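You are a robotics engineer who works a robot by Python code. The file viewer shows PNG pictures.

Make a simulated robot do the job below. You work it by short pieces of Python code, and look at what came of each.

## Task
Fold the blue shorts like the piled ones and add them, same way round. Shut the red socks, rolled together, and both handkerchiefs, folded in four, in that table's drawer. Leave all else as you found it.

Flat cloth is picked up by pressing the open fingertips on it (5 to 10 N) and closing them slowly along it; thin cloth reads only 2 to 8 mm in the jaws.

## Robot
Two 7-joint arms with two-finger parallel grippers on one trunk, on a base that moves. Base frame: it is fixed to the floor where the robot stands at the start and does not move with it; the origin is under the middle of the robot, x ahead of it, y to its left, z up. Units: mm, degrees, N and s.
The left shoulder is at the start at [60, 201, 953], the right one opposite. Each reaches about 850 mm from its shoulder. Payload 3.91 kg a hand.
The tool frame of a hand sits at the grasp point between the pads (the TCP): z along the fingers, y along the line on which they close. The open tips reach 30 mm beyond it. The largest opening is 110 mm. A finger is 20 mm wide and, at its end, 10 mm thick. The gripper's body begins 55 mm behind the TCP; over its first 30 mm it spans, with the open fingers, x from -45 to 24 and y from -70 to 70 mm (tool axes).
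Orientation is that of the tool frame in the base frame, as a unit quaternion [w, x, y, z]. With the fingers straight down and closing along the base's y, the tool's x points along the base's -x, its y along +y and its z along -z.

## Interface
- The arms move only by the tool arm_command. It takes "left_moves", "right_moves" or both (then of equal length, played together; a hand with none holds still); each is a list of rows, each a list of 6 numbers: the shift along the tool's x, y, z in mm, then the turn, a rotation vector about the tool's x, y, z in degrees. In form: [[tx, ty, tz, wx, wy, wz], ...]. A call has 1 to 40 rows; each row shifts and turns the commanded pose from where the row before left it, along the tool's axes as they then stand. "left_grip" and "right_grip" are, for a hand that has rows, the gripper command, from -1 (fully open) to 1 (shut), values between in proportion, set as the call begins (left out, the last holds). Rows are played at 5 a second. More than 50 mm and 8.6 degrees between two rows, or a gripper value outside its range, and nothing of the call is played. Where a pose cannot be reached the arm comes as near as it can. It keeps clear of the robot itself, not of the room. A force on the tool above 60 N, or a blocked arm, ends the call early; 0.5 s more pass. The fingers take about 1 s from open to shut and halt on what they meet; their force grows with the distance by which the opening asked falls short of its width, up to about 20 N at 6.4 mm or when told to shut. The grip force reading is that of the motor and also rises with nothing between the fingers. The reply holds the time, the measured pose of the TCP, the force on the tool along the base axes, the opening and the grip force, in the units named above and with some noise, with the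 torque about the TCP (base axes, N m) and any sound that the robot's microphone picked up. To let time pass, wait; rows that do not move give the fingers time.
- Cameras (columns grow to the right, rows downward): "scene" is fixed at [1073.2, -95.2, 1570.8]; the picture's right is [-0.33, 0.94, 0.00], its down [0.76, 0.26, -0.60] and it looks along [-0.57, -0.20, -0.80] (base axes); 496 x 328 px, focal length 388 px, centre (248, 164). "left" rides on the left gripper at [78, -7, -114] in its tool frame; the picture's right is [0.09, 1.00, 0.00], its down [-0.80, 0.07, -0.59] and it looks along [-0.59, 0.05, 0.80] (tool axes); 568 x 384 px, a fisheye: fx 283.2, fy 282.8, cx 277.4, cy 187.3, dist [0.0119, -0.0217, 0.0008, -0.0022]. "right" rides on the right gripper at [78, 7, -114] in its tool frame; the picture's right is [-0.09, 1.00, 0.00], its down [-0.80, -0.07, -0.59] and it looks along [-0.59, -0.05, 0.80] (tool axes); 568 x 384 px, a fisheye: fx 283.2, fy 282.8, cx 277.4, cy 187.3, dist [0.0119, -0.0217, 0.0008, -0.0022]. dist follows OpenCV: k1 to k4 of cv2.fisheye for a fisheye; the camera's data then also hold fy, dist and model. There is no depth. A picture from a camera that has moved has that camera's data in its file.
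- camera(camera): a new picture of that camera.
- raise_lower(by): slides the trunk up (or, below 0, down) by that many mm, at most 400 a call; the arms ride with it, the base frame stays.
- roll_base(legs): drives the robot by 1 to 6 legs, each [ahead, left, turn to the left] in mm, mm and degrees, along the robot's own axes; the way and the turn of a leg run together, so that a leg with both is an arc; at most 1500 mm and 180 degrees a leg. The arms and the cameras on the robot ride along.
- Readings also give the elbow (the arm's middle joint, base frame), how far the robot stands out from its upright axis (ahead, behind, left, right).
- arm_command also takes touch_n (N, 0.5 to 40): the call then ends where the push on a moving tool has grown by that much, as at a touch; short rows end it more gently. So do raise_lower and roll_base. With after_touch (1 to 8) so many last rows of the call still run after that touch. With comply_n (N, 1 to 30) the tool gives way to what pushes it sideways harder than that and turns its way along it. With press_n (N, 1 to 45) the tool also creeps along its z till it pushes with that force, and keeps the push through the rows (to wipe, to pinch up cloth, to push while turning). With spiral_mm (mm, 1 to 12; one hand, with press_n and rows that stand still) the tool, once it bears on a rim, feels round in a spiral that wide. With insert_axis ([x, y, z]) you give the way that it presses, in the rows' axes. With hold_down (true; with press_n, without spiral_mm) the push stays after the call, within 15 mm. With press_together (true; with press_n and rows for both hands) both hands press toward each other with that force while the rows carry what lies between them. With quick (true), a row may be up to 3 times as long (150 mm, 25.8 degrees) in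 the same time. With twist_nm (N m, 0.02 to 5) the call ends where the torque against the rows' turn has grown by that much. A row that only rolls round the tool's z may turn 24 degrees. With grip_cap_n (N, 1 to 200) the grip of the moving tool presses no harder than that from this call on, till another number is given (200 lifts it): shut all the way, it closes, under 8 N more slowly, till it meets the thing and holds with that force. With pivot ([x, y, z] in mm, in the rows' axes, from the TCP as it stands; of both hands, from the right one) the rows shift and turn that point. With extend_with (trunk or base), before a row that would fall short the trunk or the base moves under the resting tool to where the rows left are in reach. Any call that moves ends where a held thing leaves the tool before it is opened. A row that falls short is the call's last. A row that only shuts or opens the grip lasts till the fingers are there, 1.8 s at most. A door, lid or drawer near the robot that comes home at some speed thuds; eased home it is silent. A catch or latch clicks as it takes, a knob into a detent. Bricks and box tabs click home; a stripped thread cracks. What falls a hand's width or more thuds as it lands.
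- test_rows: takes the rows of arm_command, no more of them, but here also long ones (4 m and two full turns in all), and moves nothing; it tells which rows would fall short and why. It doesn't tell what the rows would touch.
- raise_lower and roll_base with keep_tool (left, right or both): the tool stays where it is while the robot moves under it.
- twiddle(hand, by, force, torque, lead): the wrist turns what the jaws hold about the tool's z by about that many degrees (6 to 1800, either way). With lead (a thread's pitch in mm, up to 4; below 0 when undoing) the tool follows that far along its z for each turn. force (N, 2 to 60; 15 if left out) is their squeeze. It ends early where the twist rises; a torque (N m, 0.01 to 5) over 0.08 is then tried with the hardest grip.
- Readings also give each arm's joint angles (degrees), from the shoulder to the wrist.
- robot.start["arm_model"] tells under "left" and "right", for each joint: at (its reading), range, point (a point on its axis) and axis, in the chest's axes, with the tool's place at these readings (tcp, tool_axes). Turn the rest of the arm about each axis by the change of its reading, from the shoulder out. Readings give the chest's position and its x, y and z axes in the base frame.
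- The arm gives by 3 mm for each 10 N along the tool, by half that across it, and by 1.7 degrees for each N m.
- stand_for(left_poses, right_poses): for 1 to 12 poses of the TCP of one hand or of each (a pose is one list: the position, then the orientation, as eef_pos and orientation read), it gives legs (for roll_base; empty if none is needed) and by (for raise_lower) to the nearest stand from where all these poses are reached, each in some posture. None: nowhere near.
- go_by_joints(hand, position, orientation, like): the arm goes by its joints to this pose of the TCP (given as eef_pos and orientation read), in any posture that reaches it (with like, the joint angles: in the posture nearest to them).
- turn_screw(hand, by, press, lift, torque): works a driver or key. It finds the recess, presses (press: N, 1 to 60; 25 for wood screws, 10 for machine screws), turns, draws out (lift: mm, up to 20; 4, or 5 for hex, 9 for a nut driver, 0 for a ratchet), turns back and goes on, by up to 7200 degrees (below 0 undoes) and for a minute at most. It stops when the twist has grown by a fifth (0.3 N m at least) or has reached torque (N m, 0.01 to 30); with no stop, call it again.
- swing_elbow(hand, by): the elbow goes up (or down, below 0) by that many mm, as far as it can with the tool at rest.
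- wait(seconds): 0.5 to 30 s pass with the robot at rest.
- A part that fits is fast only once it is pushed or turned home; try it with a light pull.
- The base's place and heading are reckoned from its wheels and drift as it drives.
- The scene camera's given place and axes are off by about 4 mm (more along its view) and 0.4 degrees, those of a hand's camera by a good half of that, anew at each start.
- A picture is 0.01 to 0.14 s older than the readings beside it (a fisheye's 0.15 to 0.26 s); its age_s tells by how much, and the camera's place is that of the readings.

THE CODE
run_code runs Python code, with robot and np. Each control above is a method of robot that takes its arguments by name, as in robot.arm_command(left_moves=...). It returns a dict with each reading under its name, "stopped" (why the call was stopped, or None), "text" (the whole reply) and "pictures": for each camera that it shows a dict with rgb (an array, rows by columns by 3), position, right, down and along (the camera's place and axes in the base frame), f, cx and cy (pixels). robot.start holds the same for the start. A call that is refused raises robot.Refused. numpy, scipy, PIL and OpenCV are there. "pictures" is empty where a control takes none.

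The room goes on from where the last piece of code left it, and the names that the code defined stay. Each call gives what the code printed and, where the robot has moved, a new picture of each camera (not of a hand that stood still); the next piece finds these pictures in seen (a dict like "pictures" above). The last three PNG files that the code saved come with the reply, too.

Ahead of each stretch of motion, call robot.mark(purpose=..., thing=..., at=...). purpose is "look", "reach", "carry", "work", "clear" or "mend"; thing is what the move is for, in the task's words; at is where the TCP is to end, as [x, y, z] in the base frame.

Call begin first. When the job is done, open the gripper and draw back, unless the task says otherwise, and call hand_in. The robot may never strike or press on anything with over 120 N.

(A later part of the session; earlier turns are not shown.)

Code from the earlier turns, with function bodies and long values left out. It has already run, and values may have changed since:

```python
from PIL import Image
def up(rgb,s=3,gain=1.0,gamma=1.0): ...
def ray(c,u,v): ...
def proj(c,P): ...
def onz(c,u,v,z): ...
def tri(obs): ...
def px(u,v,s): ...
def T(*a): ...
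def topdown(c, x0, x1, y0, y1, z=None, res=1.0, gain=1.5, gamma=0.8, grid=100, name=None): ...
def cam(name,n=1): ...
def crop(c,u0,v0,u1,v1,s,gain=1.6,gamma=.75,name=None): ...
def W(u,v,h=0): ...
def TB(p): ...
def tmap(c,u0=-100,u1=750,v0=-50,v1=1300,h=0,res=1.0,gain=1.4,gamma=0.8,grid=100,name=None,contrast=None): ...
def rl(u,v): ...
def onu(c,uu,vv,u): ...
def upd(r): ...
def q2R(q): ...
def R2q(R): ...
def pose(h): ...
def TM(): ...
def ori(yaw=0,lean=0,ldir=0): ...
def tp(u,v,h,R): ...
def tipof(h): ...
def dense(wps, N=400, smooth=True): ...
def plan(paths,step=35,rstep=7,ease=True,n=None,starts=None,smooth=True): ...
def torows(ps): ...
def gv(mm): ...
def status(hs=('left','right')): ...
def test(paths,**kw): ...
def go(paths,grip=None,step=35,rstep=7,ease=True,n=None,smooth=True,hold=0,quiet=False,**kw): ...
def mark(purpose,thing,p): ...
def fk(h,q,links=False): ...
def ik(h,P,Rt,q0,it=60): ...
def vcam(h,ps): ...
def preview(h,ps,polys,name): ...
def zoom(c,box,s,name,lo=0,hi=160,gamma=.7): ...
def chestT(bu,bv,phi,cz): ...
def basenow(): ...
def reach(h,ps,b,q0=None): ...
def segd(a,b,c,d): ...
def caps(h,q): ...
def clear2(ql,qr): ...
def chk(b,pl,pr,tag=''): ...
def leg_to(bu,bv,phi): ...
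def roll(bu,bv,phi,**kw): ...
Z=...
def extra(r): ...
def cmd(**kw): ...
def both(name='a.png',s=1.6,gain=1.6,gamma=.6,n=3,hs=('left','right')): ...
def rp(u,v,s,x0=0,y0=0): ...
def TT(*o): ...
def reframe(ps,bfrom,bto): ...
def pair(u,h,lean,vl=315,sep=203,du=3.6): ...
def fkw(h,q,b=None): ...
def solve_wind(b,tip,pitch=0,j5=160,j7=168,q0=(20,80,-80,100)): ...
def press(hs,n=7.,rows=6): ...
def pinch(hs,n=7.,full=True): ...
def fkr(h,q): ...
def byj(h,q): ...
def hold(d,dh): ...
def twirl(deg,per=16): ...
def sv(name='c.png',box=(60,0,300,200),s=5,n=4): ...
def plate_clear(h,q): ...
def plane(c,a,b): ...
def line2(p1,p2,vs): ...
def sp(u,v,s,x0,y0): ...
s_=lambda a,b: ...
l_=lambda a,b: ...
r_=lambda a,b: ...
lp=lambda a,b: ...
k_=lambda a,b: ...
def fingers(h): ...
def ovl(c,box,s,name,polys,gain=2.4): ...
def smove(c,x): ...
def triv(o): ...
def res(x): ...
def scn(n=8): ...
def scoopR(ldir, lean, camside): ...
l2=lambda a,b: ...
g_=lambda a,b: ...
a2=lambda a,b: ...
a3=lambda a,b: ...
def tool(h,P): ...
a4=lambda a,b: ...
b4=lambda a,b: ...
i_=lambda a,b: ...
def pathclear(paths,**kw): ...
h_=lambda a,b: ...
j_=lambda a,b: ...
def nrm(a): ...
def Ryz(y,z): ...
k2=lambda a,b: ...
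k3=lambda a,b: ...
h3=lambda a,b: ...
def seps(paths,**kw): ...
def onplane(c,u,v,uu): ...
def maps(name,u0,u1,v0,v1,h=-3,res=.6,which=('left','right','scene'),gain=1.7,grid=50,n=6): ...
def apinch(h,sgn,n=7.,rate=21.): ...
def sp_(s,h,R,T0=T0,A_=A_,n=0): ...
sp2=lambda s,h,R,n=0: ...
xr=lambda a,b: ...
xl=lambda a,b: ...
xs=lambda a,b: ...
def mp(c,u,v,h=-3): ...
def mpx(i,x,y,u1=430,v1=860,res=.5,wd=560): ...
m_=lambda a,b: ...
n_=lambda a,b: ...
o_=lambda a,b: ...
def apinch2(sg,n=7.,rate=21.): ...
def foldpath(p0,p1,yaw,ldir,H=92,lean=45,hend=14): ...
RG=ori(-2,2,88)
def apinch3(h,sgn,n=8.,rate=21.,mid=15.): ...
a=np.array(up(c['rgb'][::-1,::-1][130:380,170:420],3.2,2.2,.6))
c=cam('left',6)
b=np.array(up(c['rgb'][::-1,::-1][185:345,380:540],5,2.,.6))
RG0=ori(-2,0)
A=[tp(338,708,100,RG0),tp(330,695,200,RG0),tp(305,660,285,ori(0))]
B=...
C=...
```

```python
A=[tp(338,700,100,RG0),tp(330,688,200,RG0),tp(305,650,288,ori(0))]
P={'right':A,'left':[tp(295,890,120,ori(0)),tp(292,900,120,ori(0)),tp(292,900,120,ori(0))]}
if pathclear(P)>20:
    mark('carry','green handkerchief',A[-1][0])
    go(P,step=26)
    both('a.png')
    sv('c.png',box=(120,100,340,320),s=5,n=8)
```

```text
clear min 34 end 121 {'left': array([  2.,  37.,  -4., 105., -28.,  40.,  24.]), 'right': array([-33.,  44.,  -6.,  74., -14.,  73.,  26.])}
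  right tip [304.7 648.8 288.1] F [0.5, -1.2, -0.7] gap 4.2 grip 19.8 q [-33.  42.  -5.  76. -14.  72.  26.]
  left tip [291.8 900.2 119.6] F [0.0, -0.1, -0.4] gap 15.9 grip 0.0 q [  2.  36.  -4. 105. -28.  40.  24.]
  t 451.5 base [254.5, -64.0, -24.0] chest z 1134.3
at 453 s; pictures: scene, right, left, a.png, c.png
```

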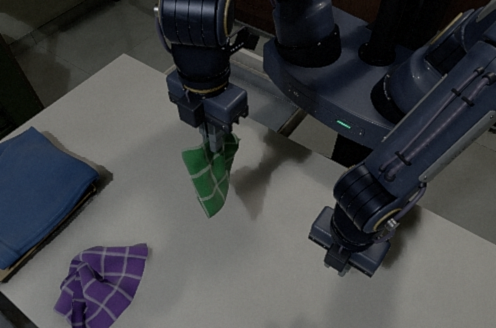

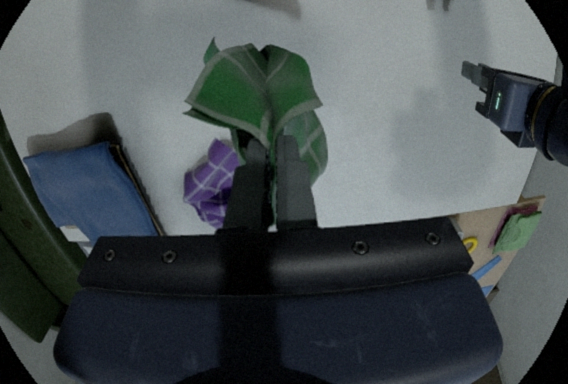

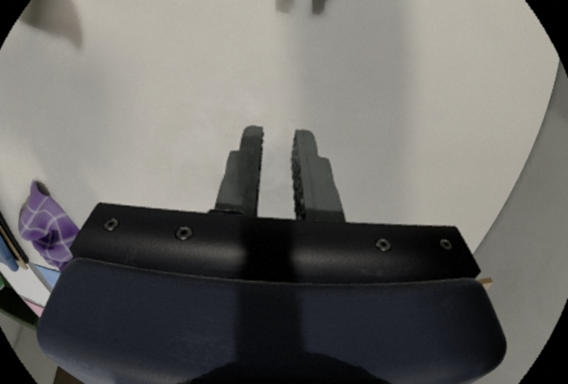

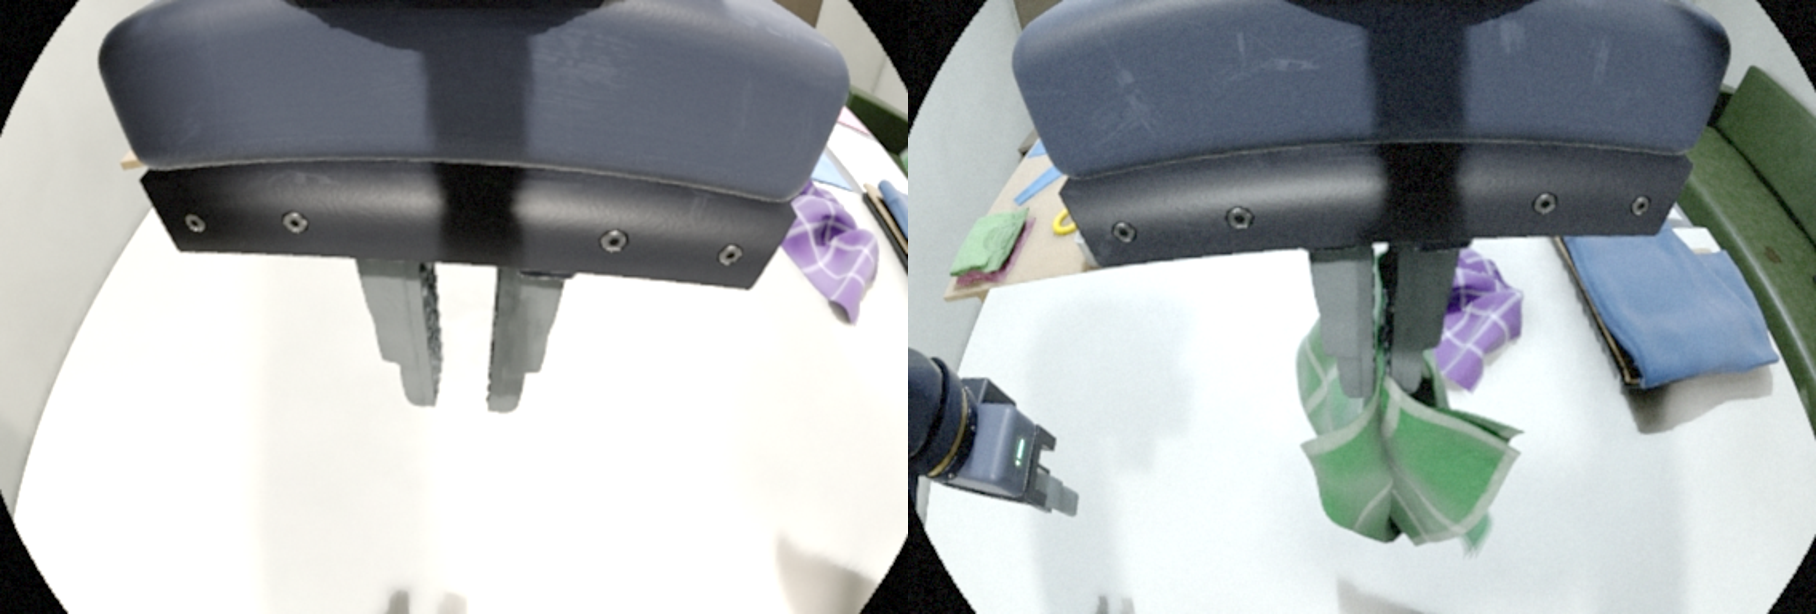

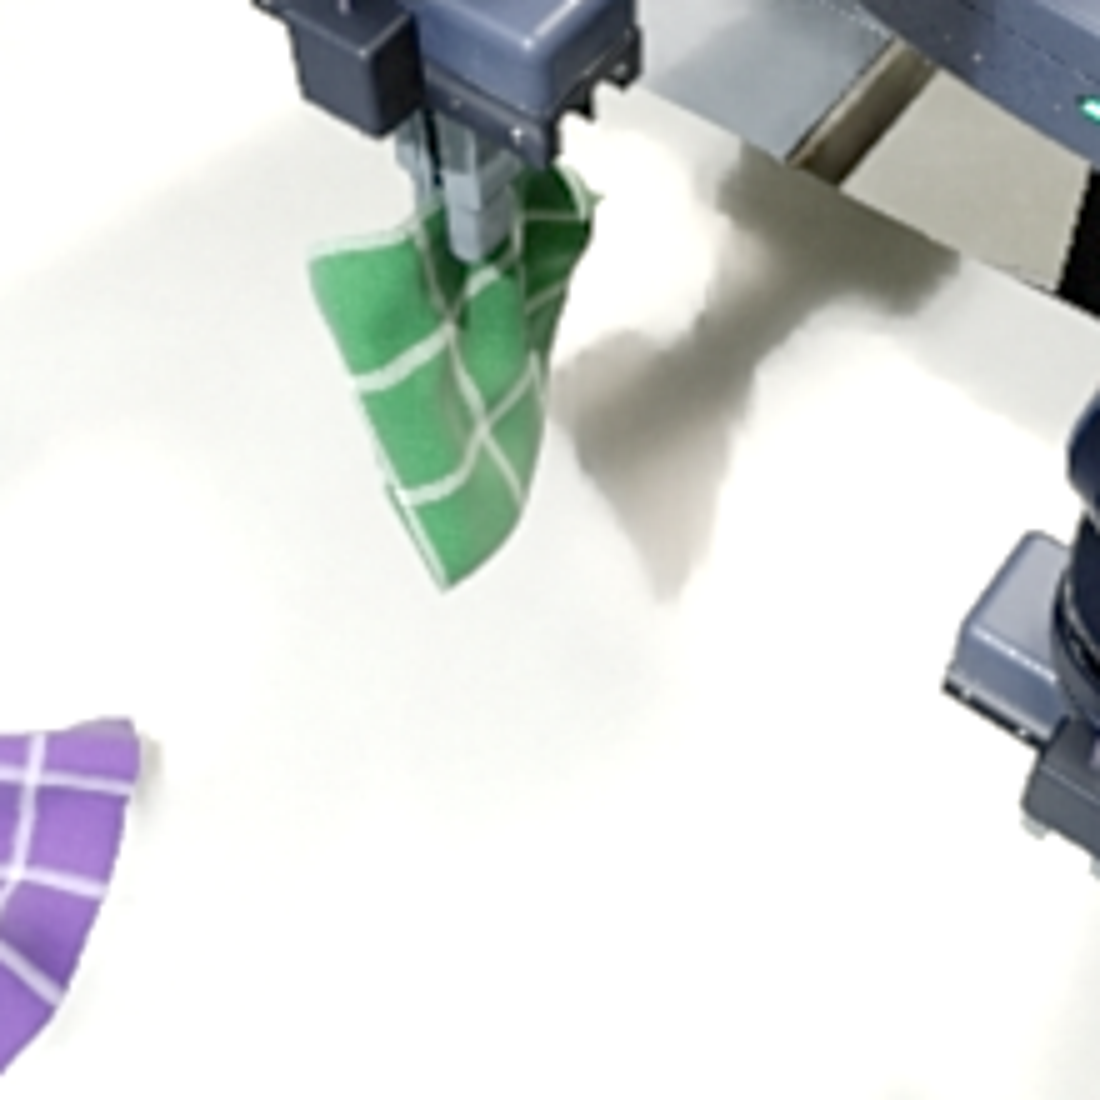

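```python
R_=cam('right',10);S=scn(12);L=cam('left',6)
Image.fromarray(np.array(up(R_['rgb'][::-1,::-1][160:370,220:410],5,1.8,.6))).save('a.png')
crop(S,170,120,260,230,10,gain=1.8,gamma=.7,name='c.png')
Image.fromarray(np.array(up(L['rgb'][::-1,::-1],2,1.5,.6))).save('b.png')
```

```text
at 453 s; pictures: a.png, c.png, b.png
```

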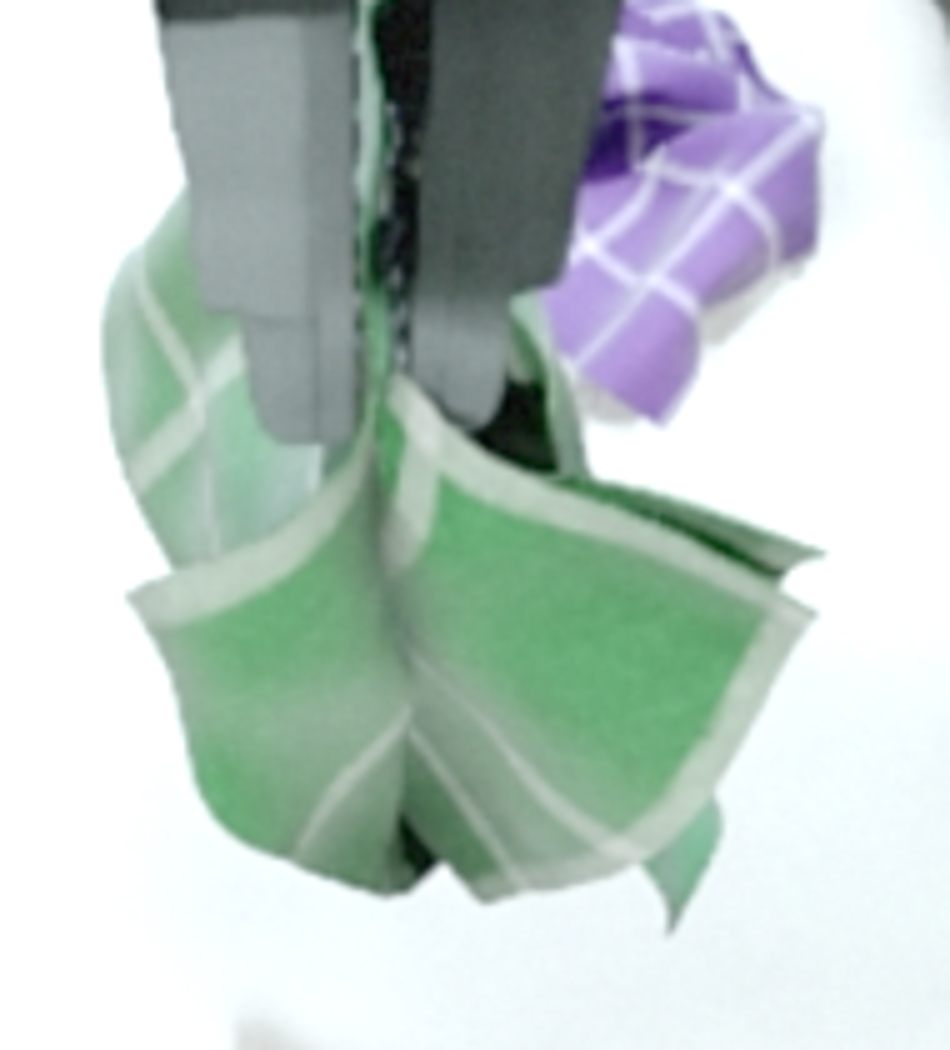

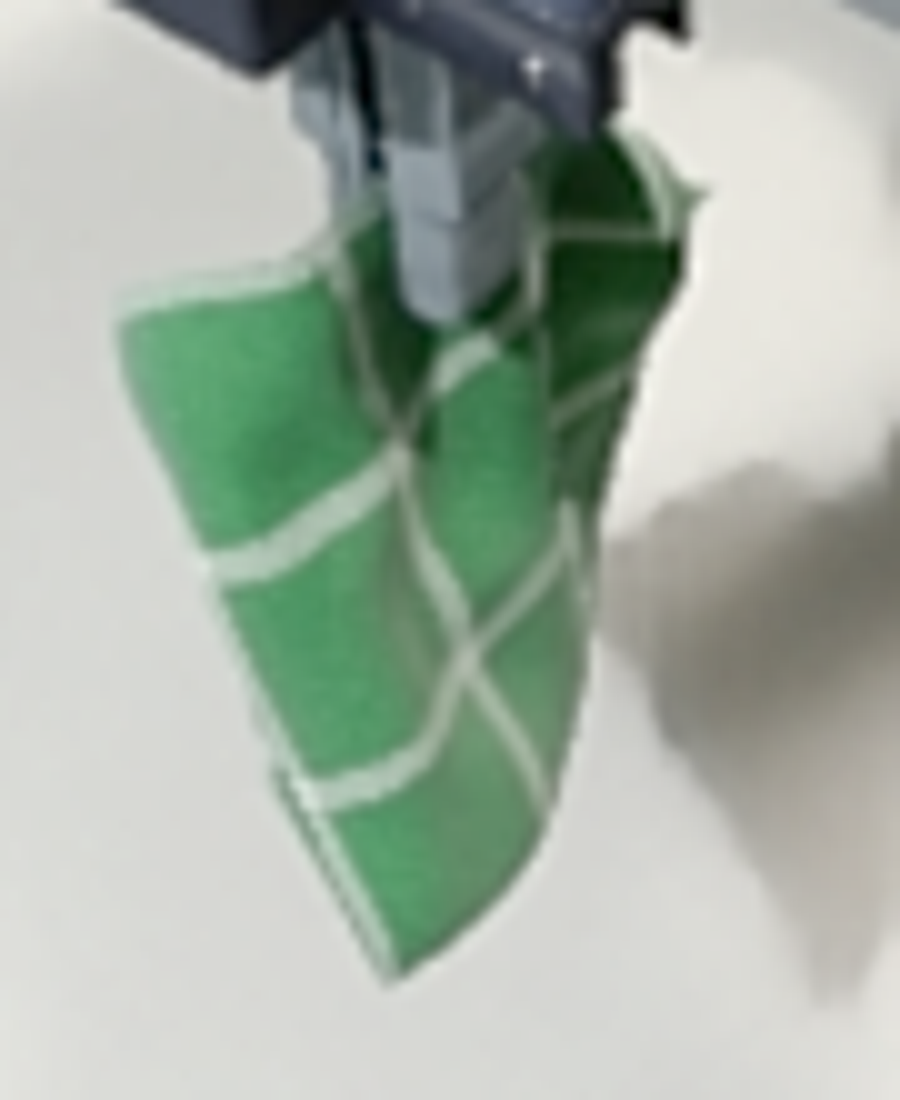

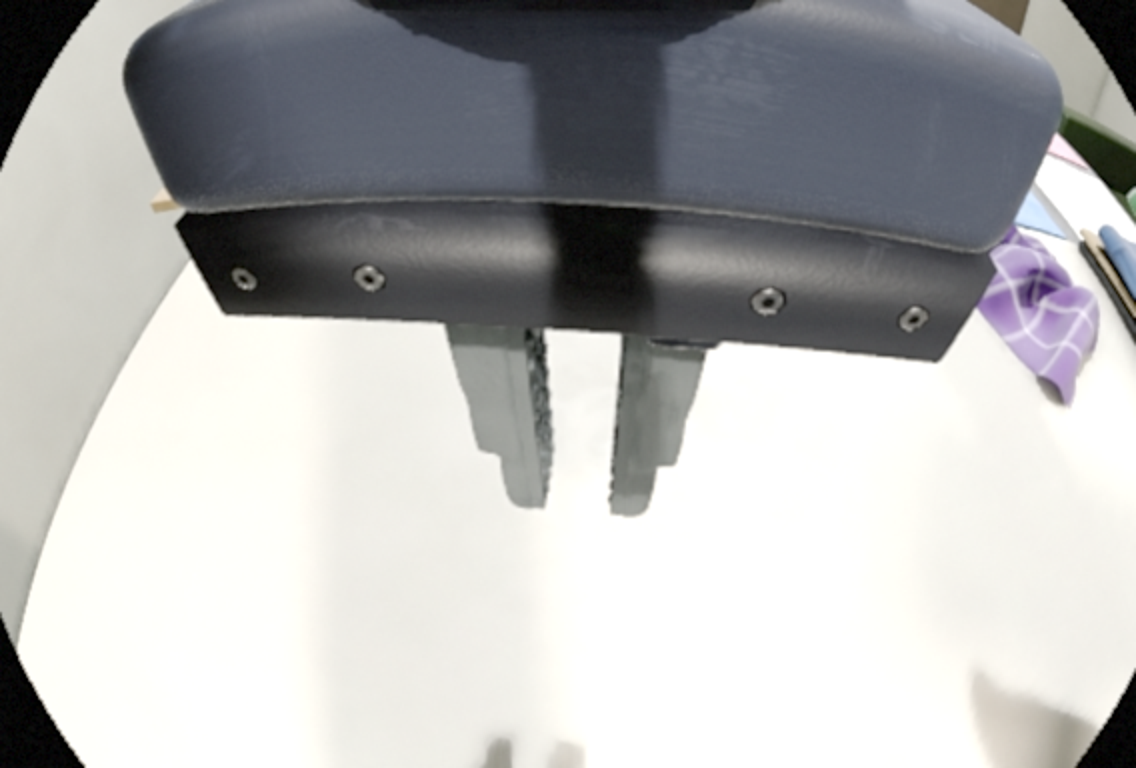

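```python
B=[tp(190,510,238,ori(0,3,90)),tp(40,395,200,ori(0,9,90)),tp(-70,342,170,ori(0,15,90)),tp(-90,330,95,ori(0,22,90)),tp(-90,326,5,ori(0,28,90))]
C=[tp(-88,318,-32,ori(0,30,90)),tp(-86,292,-62,ori(0,30,90)),tp(-84,290,-120,ori(0,30,90))]
r=test({'right':B+C},step=40);pathclear({'right':B+C})
if 'every row' in r['text']:
    mark('carry','green handkerchief',C[-1][0])
    go({'right':B},step=30)
    R_=cam('right',6)
    Image.fromarray(np.array(up(R_['rgb'][::-1,::-1],2.5,2.2,.6))).save('a.png')
    sv('c.png',box=(150,10,310,150),s=6,n=8)
```

```text
every row is in reach
clear min 120 end 293 {'left': array([  2.,  36.,  -4., 105., -28.,  40.,  24.]), 'right': array([  59.,   64.,  -18.,   97.,   29.,   35., -102.])}
  right tip [-90.2 324.3   5.5] F [0.9, -1.4, -1.0] gap 3.9 grip 20.0 q [  49.   41.  -27.  120.   30.   34. -106.]
  t 458.6 base [254.4, -64.0, -24.0] chest z 1134.3
at 459 s; pictures: scene, right, a.png, c.png
```

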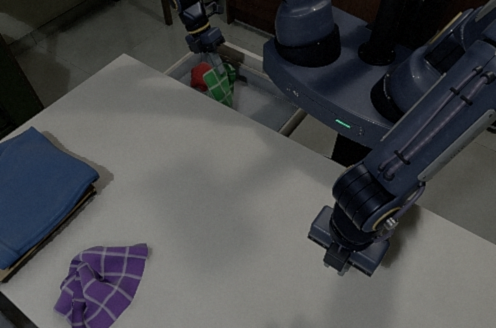

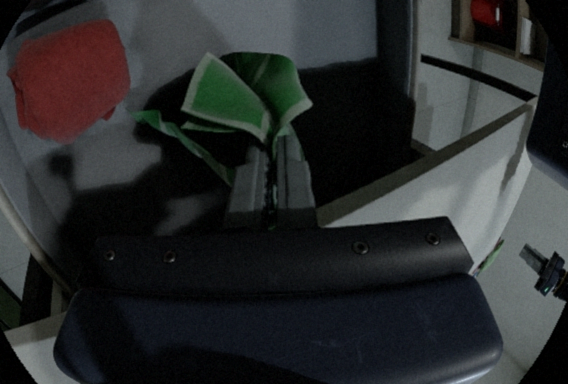

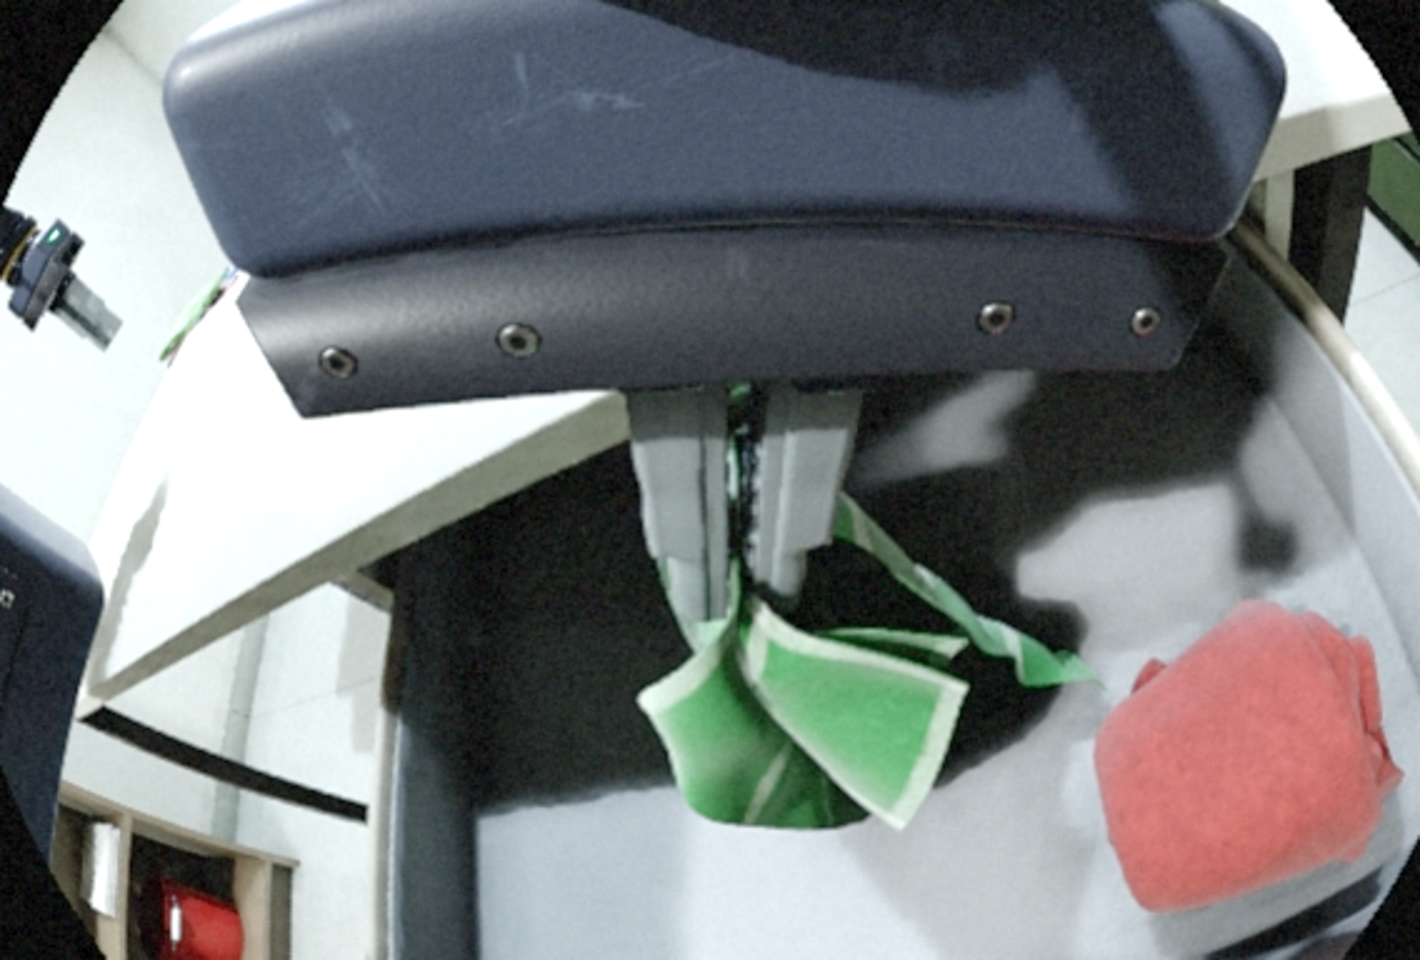

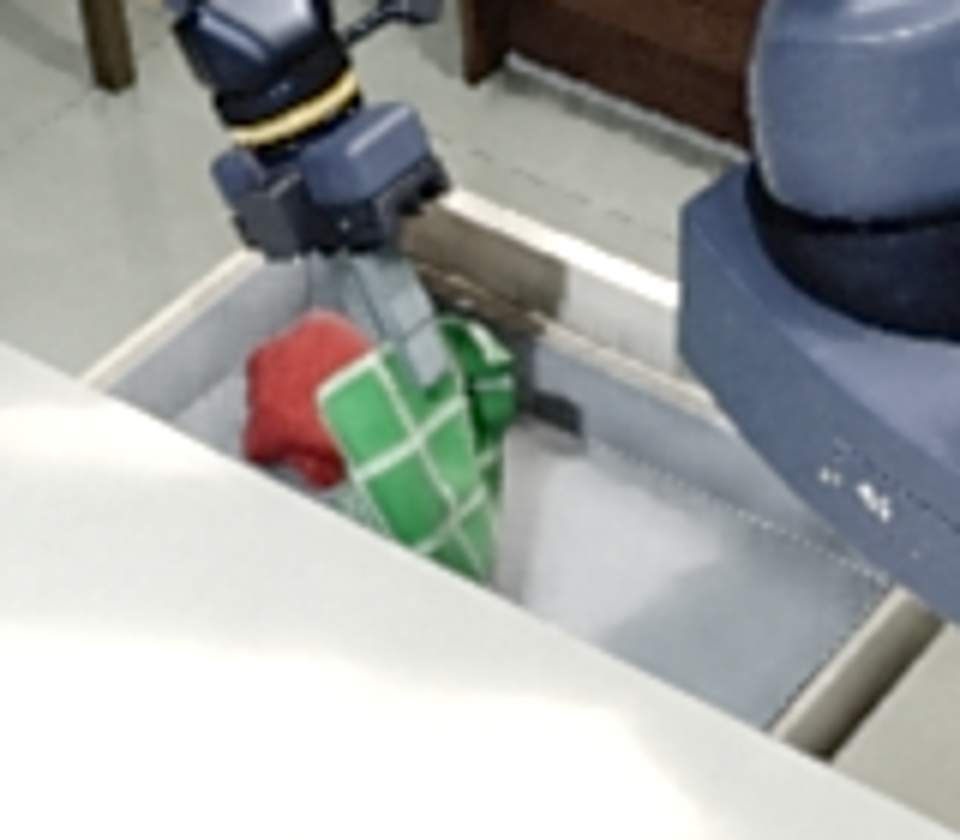

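```python
R30=ori(0,30,90)
C0=[tp(-125,336,0,R30),tp(-148,342,-14,R30)]
C=[tp(-147,340,-30,R30),tp(-128,328,-57,R30),tp(-103,312,-89,R30),tp(-80,298,-120,R30)]
r=test({'right':C0+C},step=20)
if 'every row' in r['text']:
    go({'right':C0},step=20)
    R_=cam('right',8)
    Image.fromarray(np.array(up(R_['rgb'][::-1,::-1],2.5,2.4,.55))).save('a.png')
    sv('c.png',box=(150,10,310,150),s=6,n=8)
```

```text
every row is in reach
  right tip [-147.9  342.8  -13.7] F [0.9, -1.6, -1.0] gap 3.9 grip 20.5 q [  60.   45.  -26.  121.   31.   32. -116.]
  t 460.1 base [254.5, -64.0, -24.0] chest z 1133.7
at 460 s; pictures: scene, right, a.png, c.png
```

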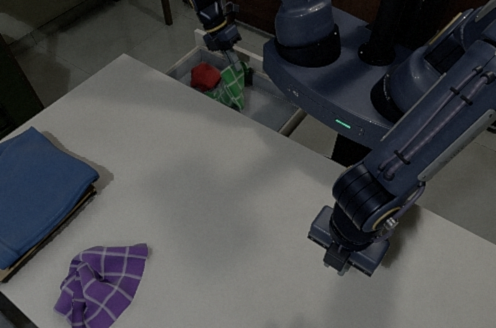

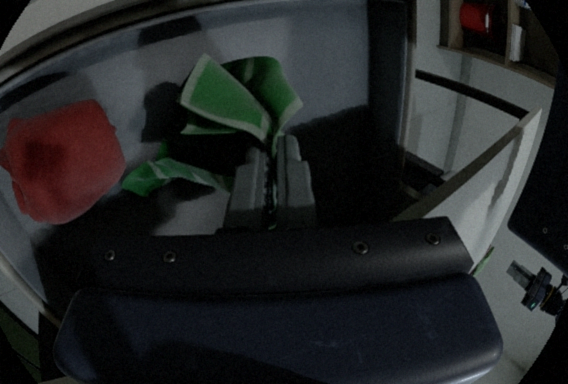

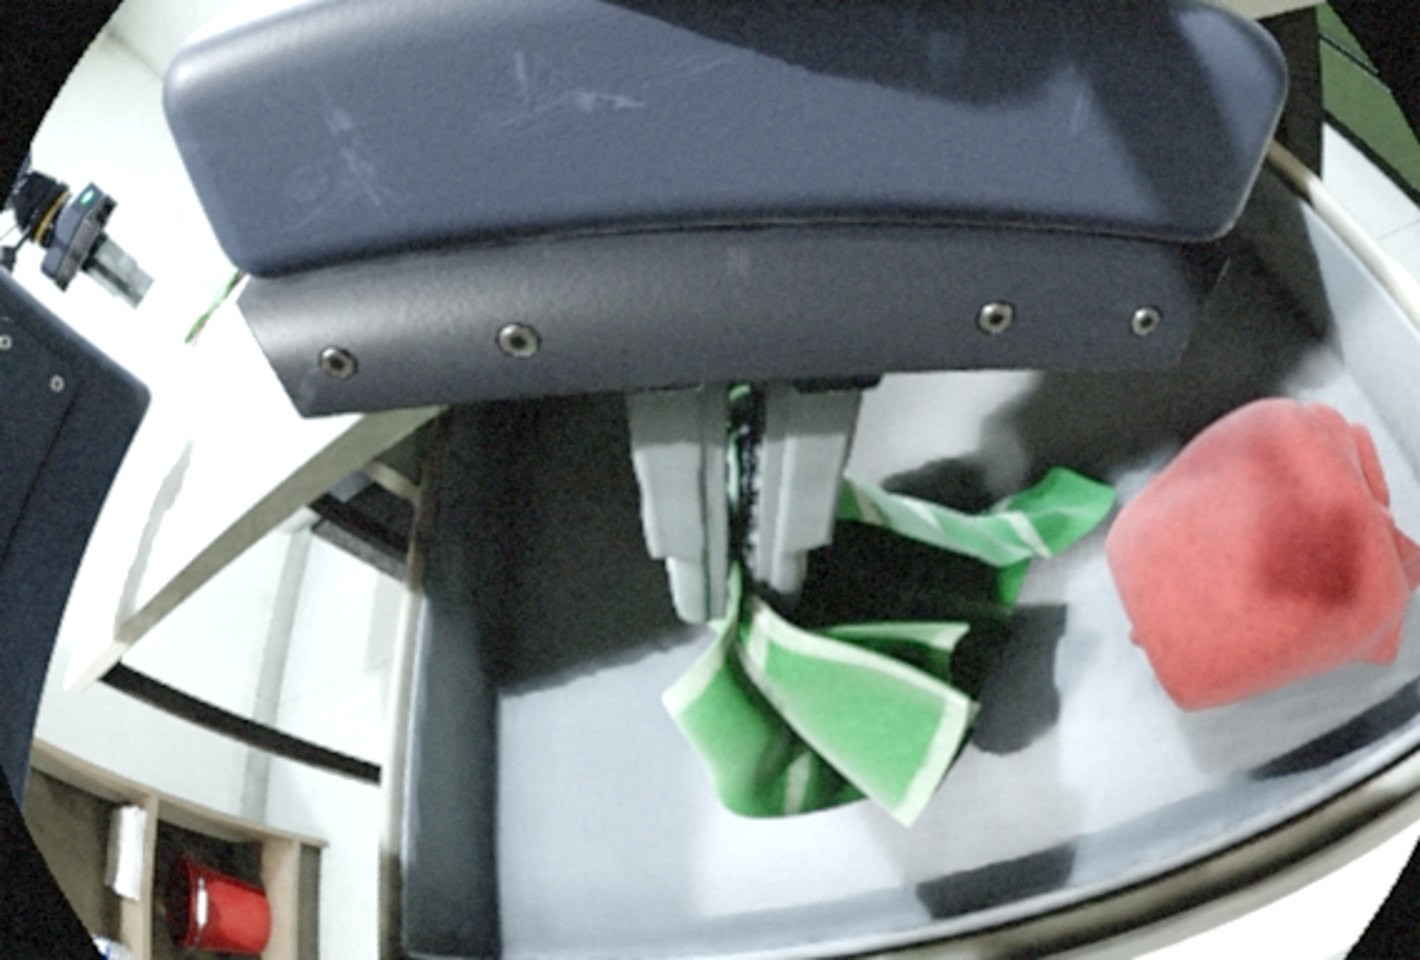

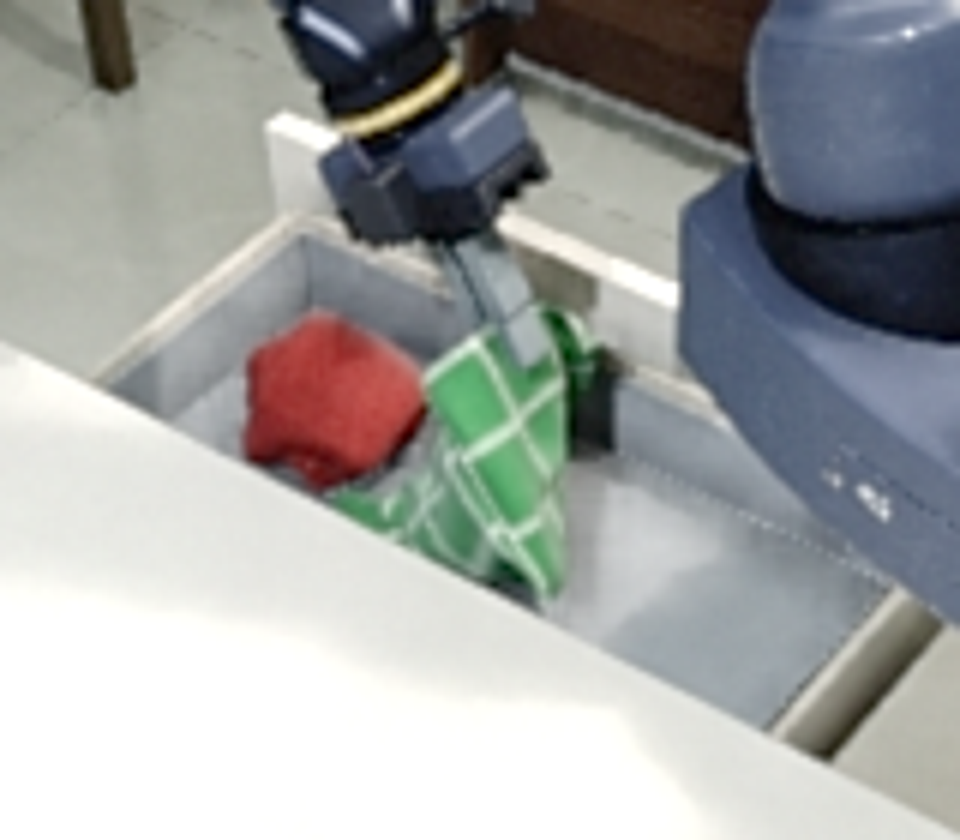

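```python
R_=cam('right',12);S=scn(16)
Image.fromarray(np.hstack([tmap(R_,-240,20,200,460,h=-135,res=.4,grid=20,gain=2.6),tmap(S,-240,20,200,460,h=-135,res=.4,grid=20,gain=2.4)])).save('b.png')
Image.fromarray(np.array(up(R_['rgb'][::-1,::-1][160:345,255:465],6,3.5,.5))).save('a.png')
crop(S,195,55,260,120,15,gain=2.0,gamma=.7,name='c.png')
```

```text
at 460 s; pictures: b.png, a.png, c.png
```

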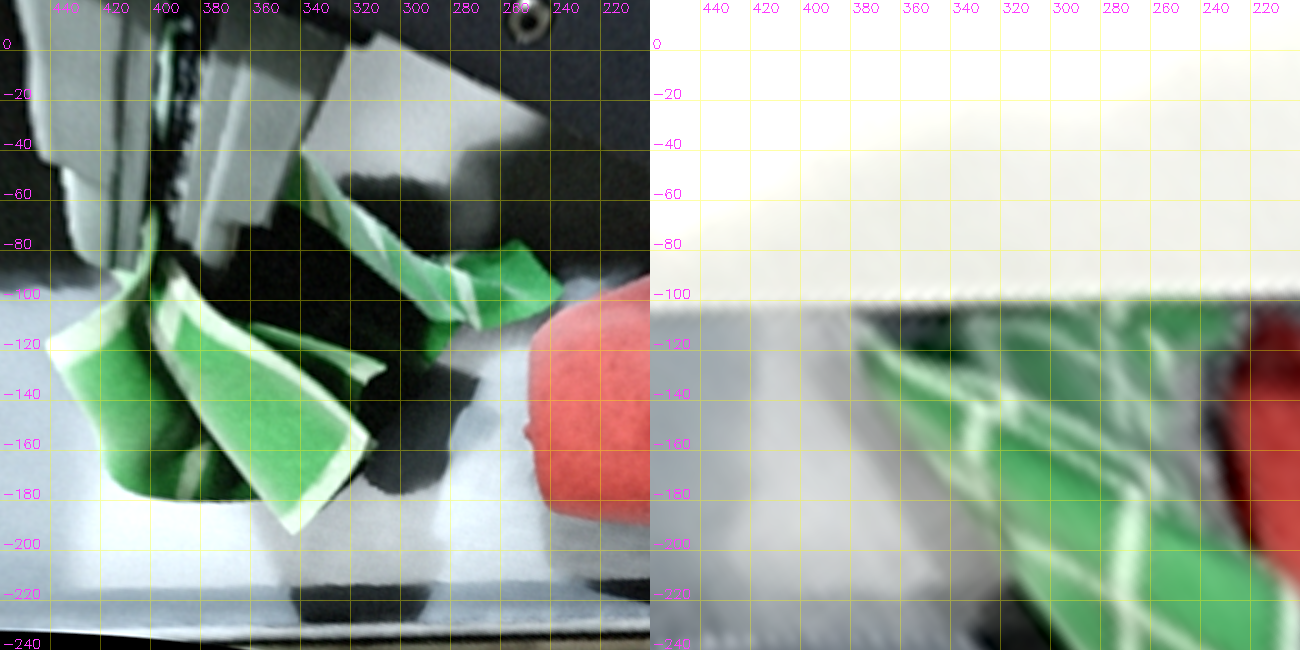

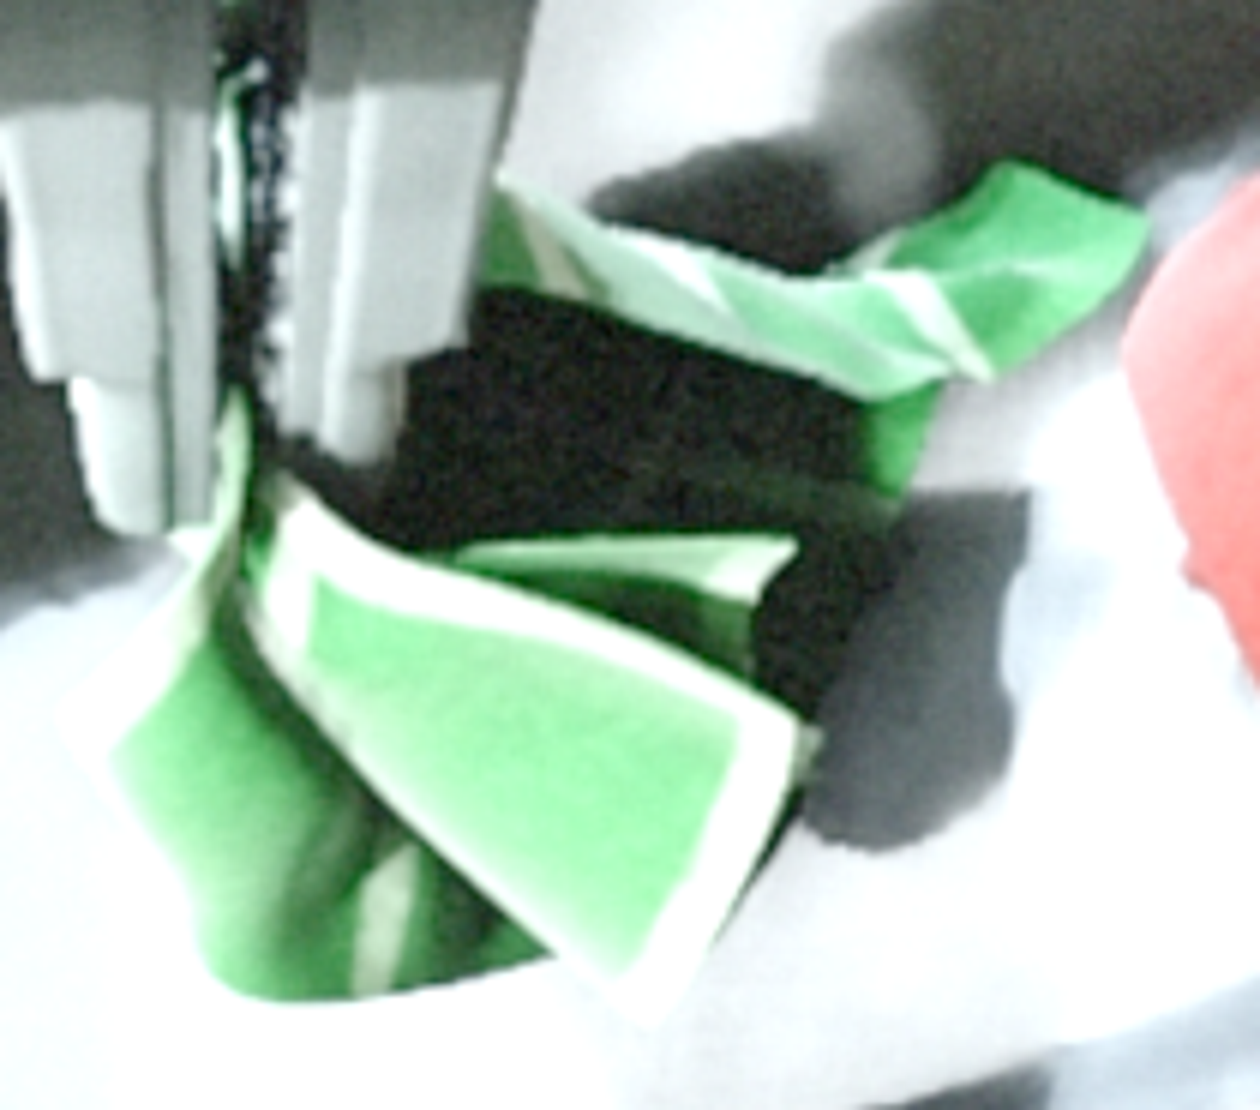

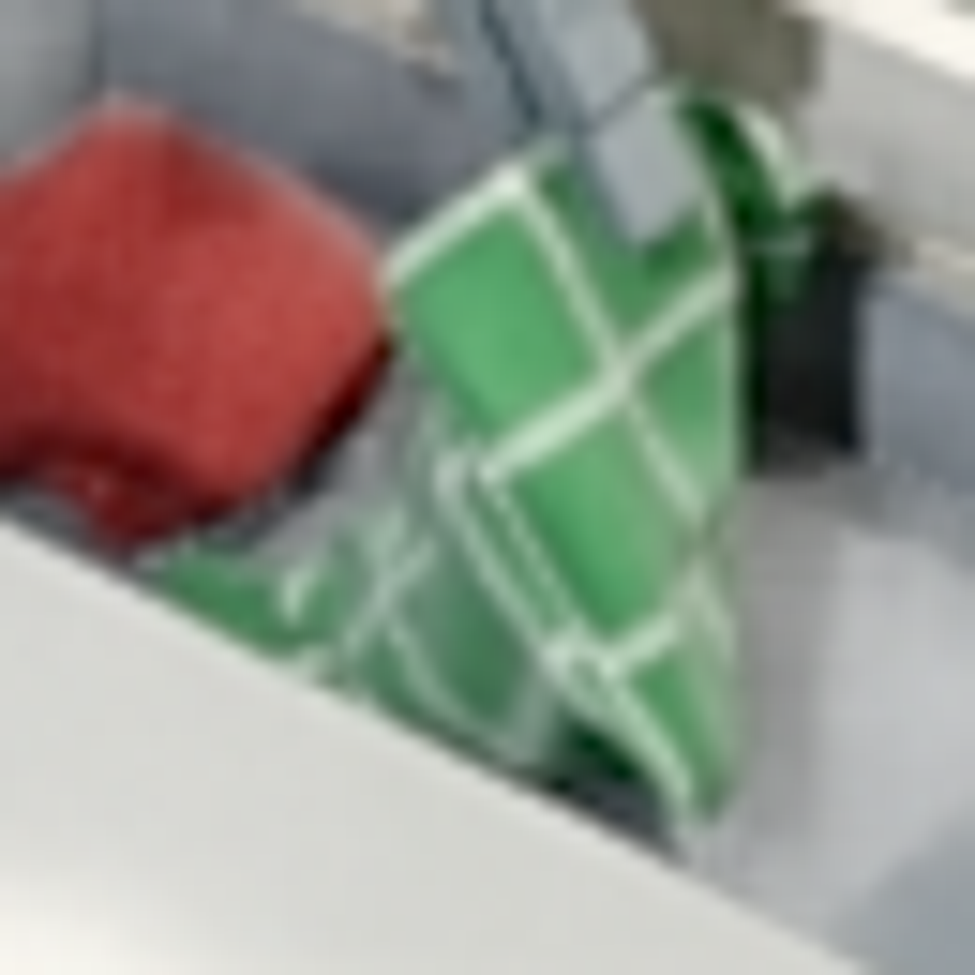

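```python
mark('mend','green handkerchief',tp(-152,345,45,R30)[0])
P={'right':[tp(-151,345,20,R30),tp(-154,345,45,R30)]}
r=test(P)
if 'every row' in r['text']:
    go(P,step=18)
    R_=cam('right',10);S=scn(12)
    Image.fromarray(np.array(up(R_['rgb'][::-1,::-1][140:384,230:500],5,2.8,.5))).save('a.png')
    crop(S,190,35,270,120,12,gain=2.0,gamma=.7,name='c.png')
```

```text
every row is in reach
  right tip [-153.7  345.4   45. ] F [0.9, -1.6, -1.1] gap 3.9 grip 19.9 q [  55.   34.  -33.  126.   24.   38. -112.]
  t 461.9 base [254.5, -64.0, -24.0] chest z 1133.7
at 464 s; pictures: scene, right, a.png, c.png
```

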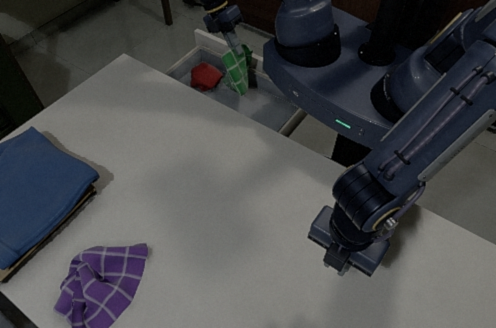

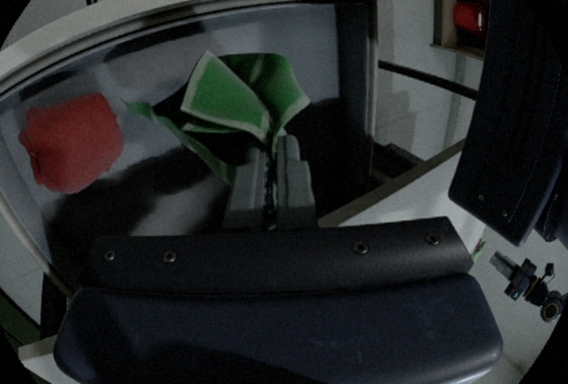

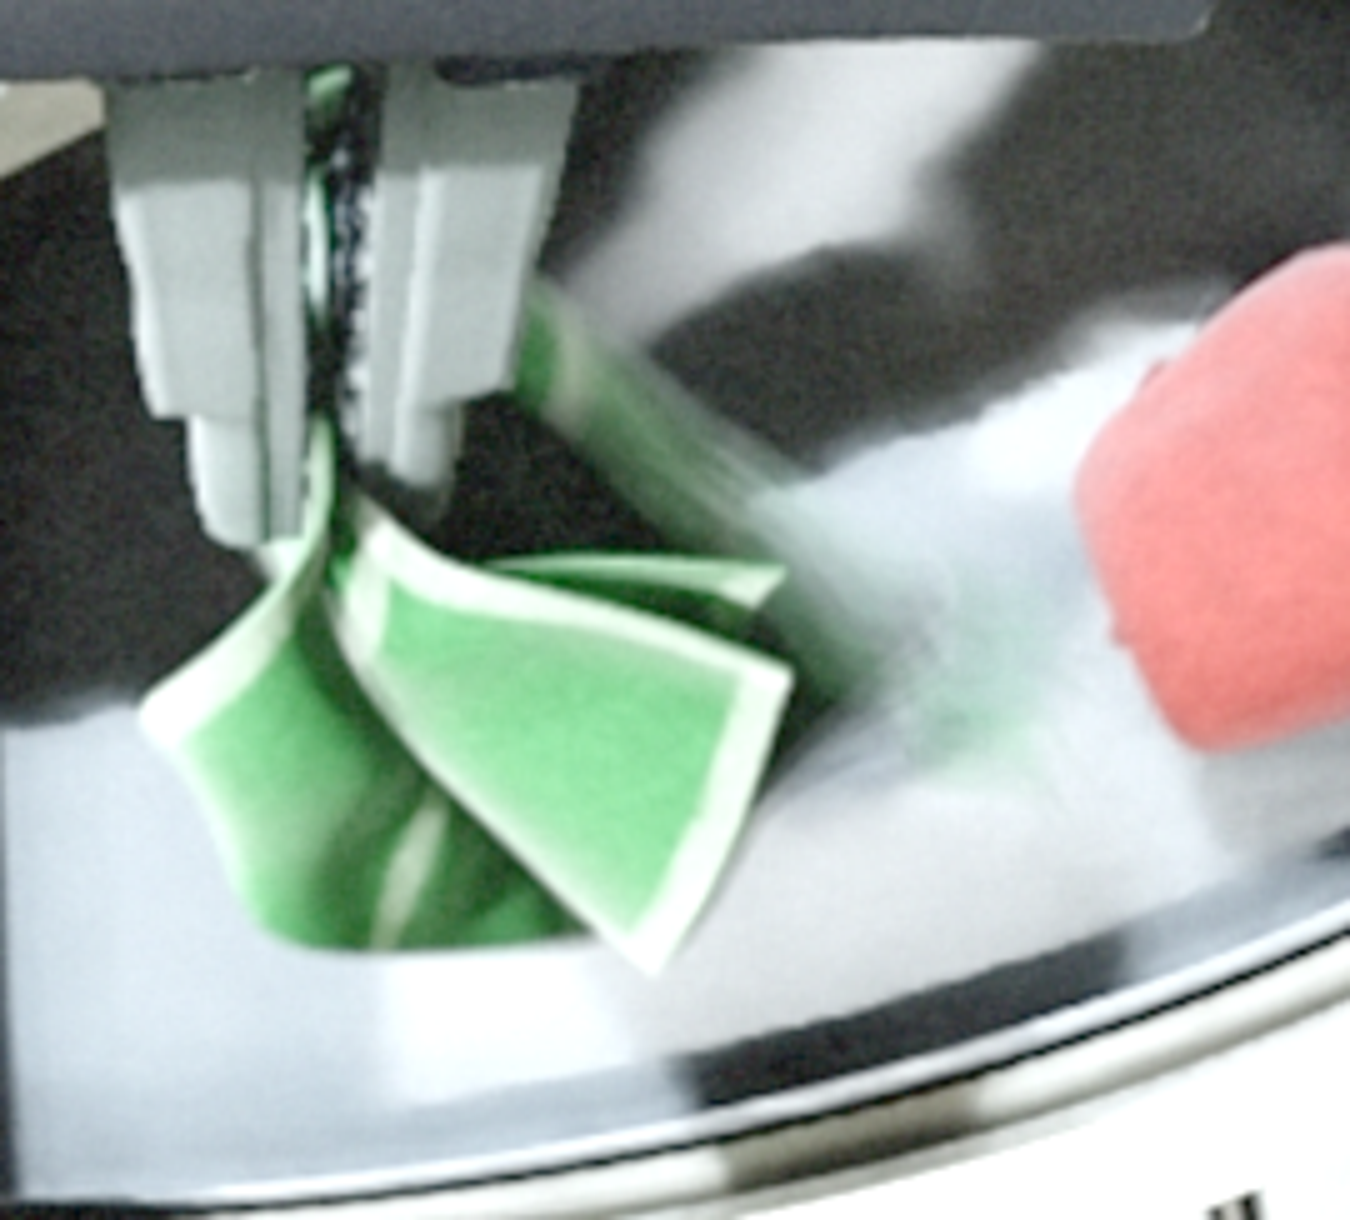

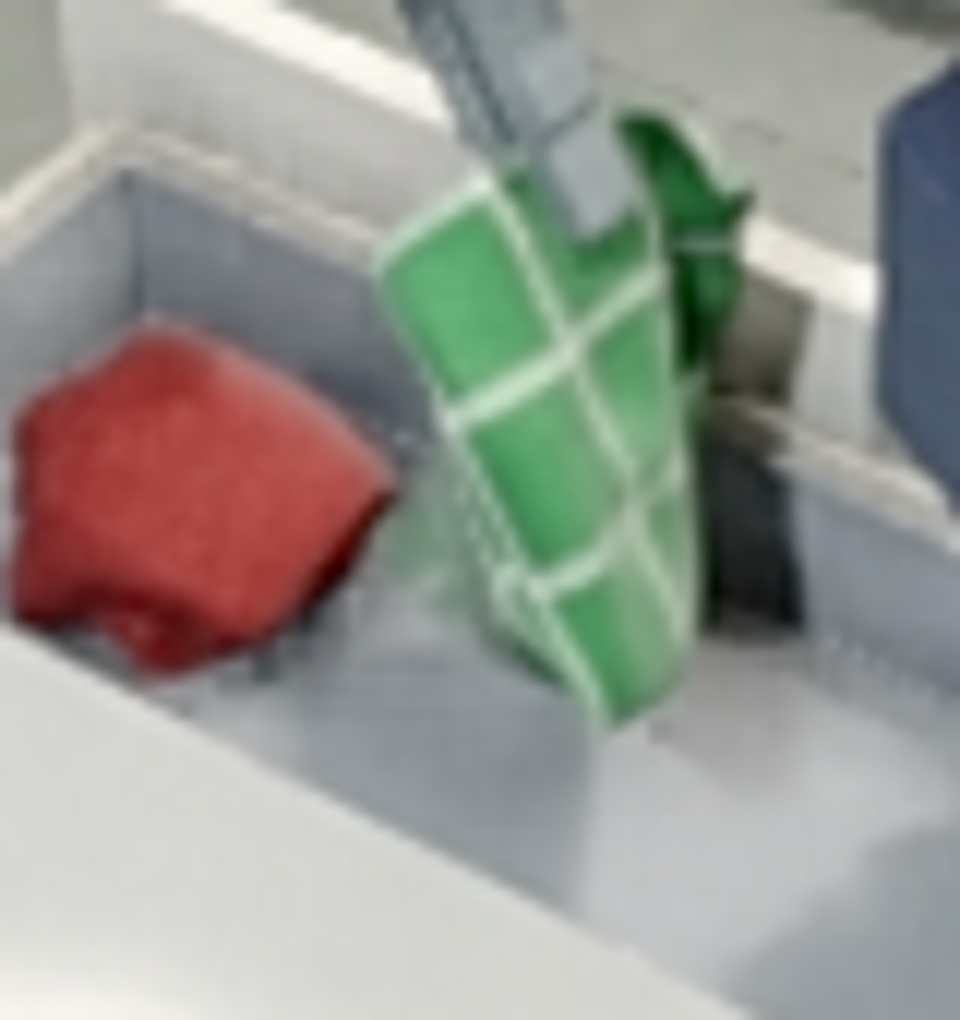

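```python
R_=cam('right',8);S=scn(12)
Image.fromarray(np.array(up(R_['rgb'][::-1,::-1][140:384,230:500],5,2.8,.5))).save('a.png')
crop(S,190,35,270,120,12,gain=2.0,gamma=.7,name='c.png')
```

```text
at 465 s; pictures: a.png, c.png
```

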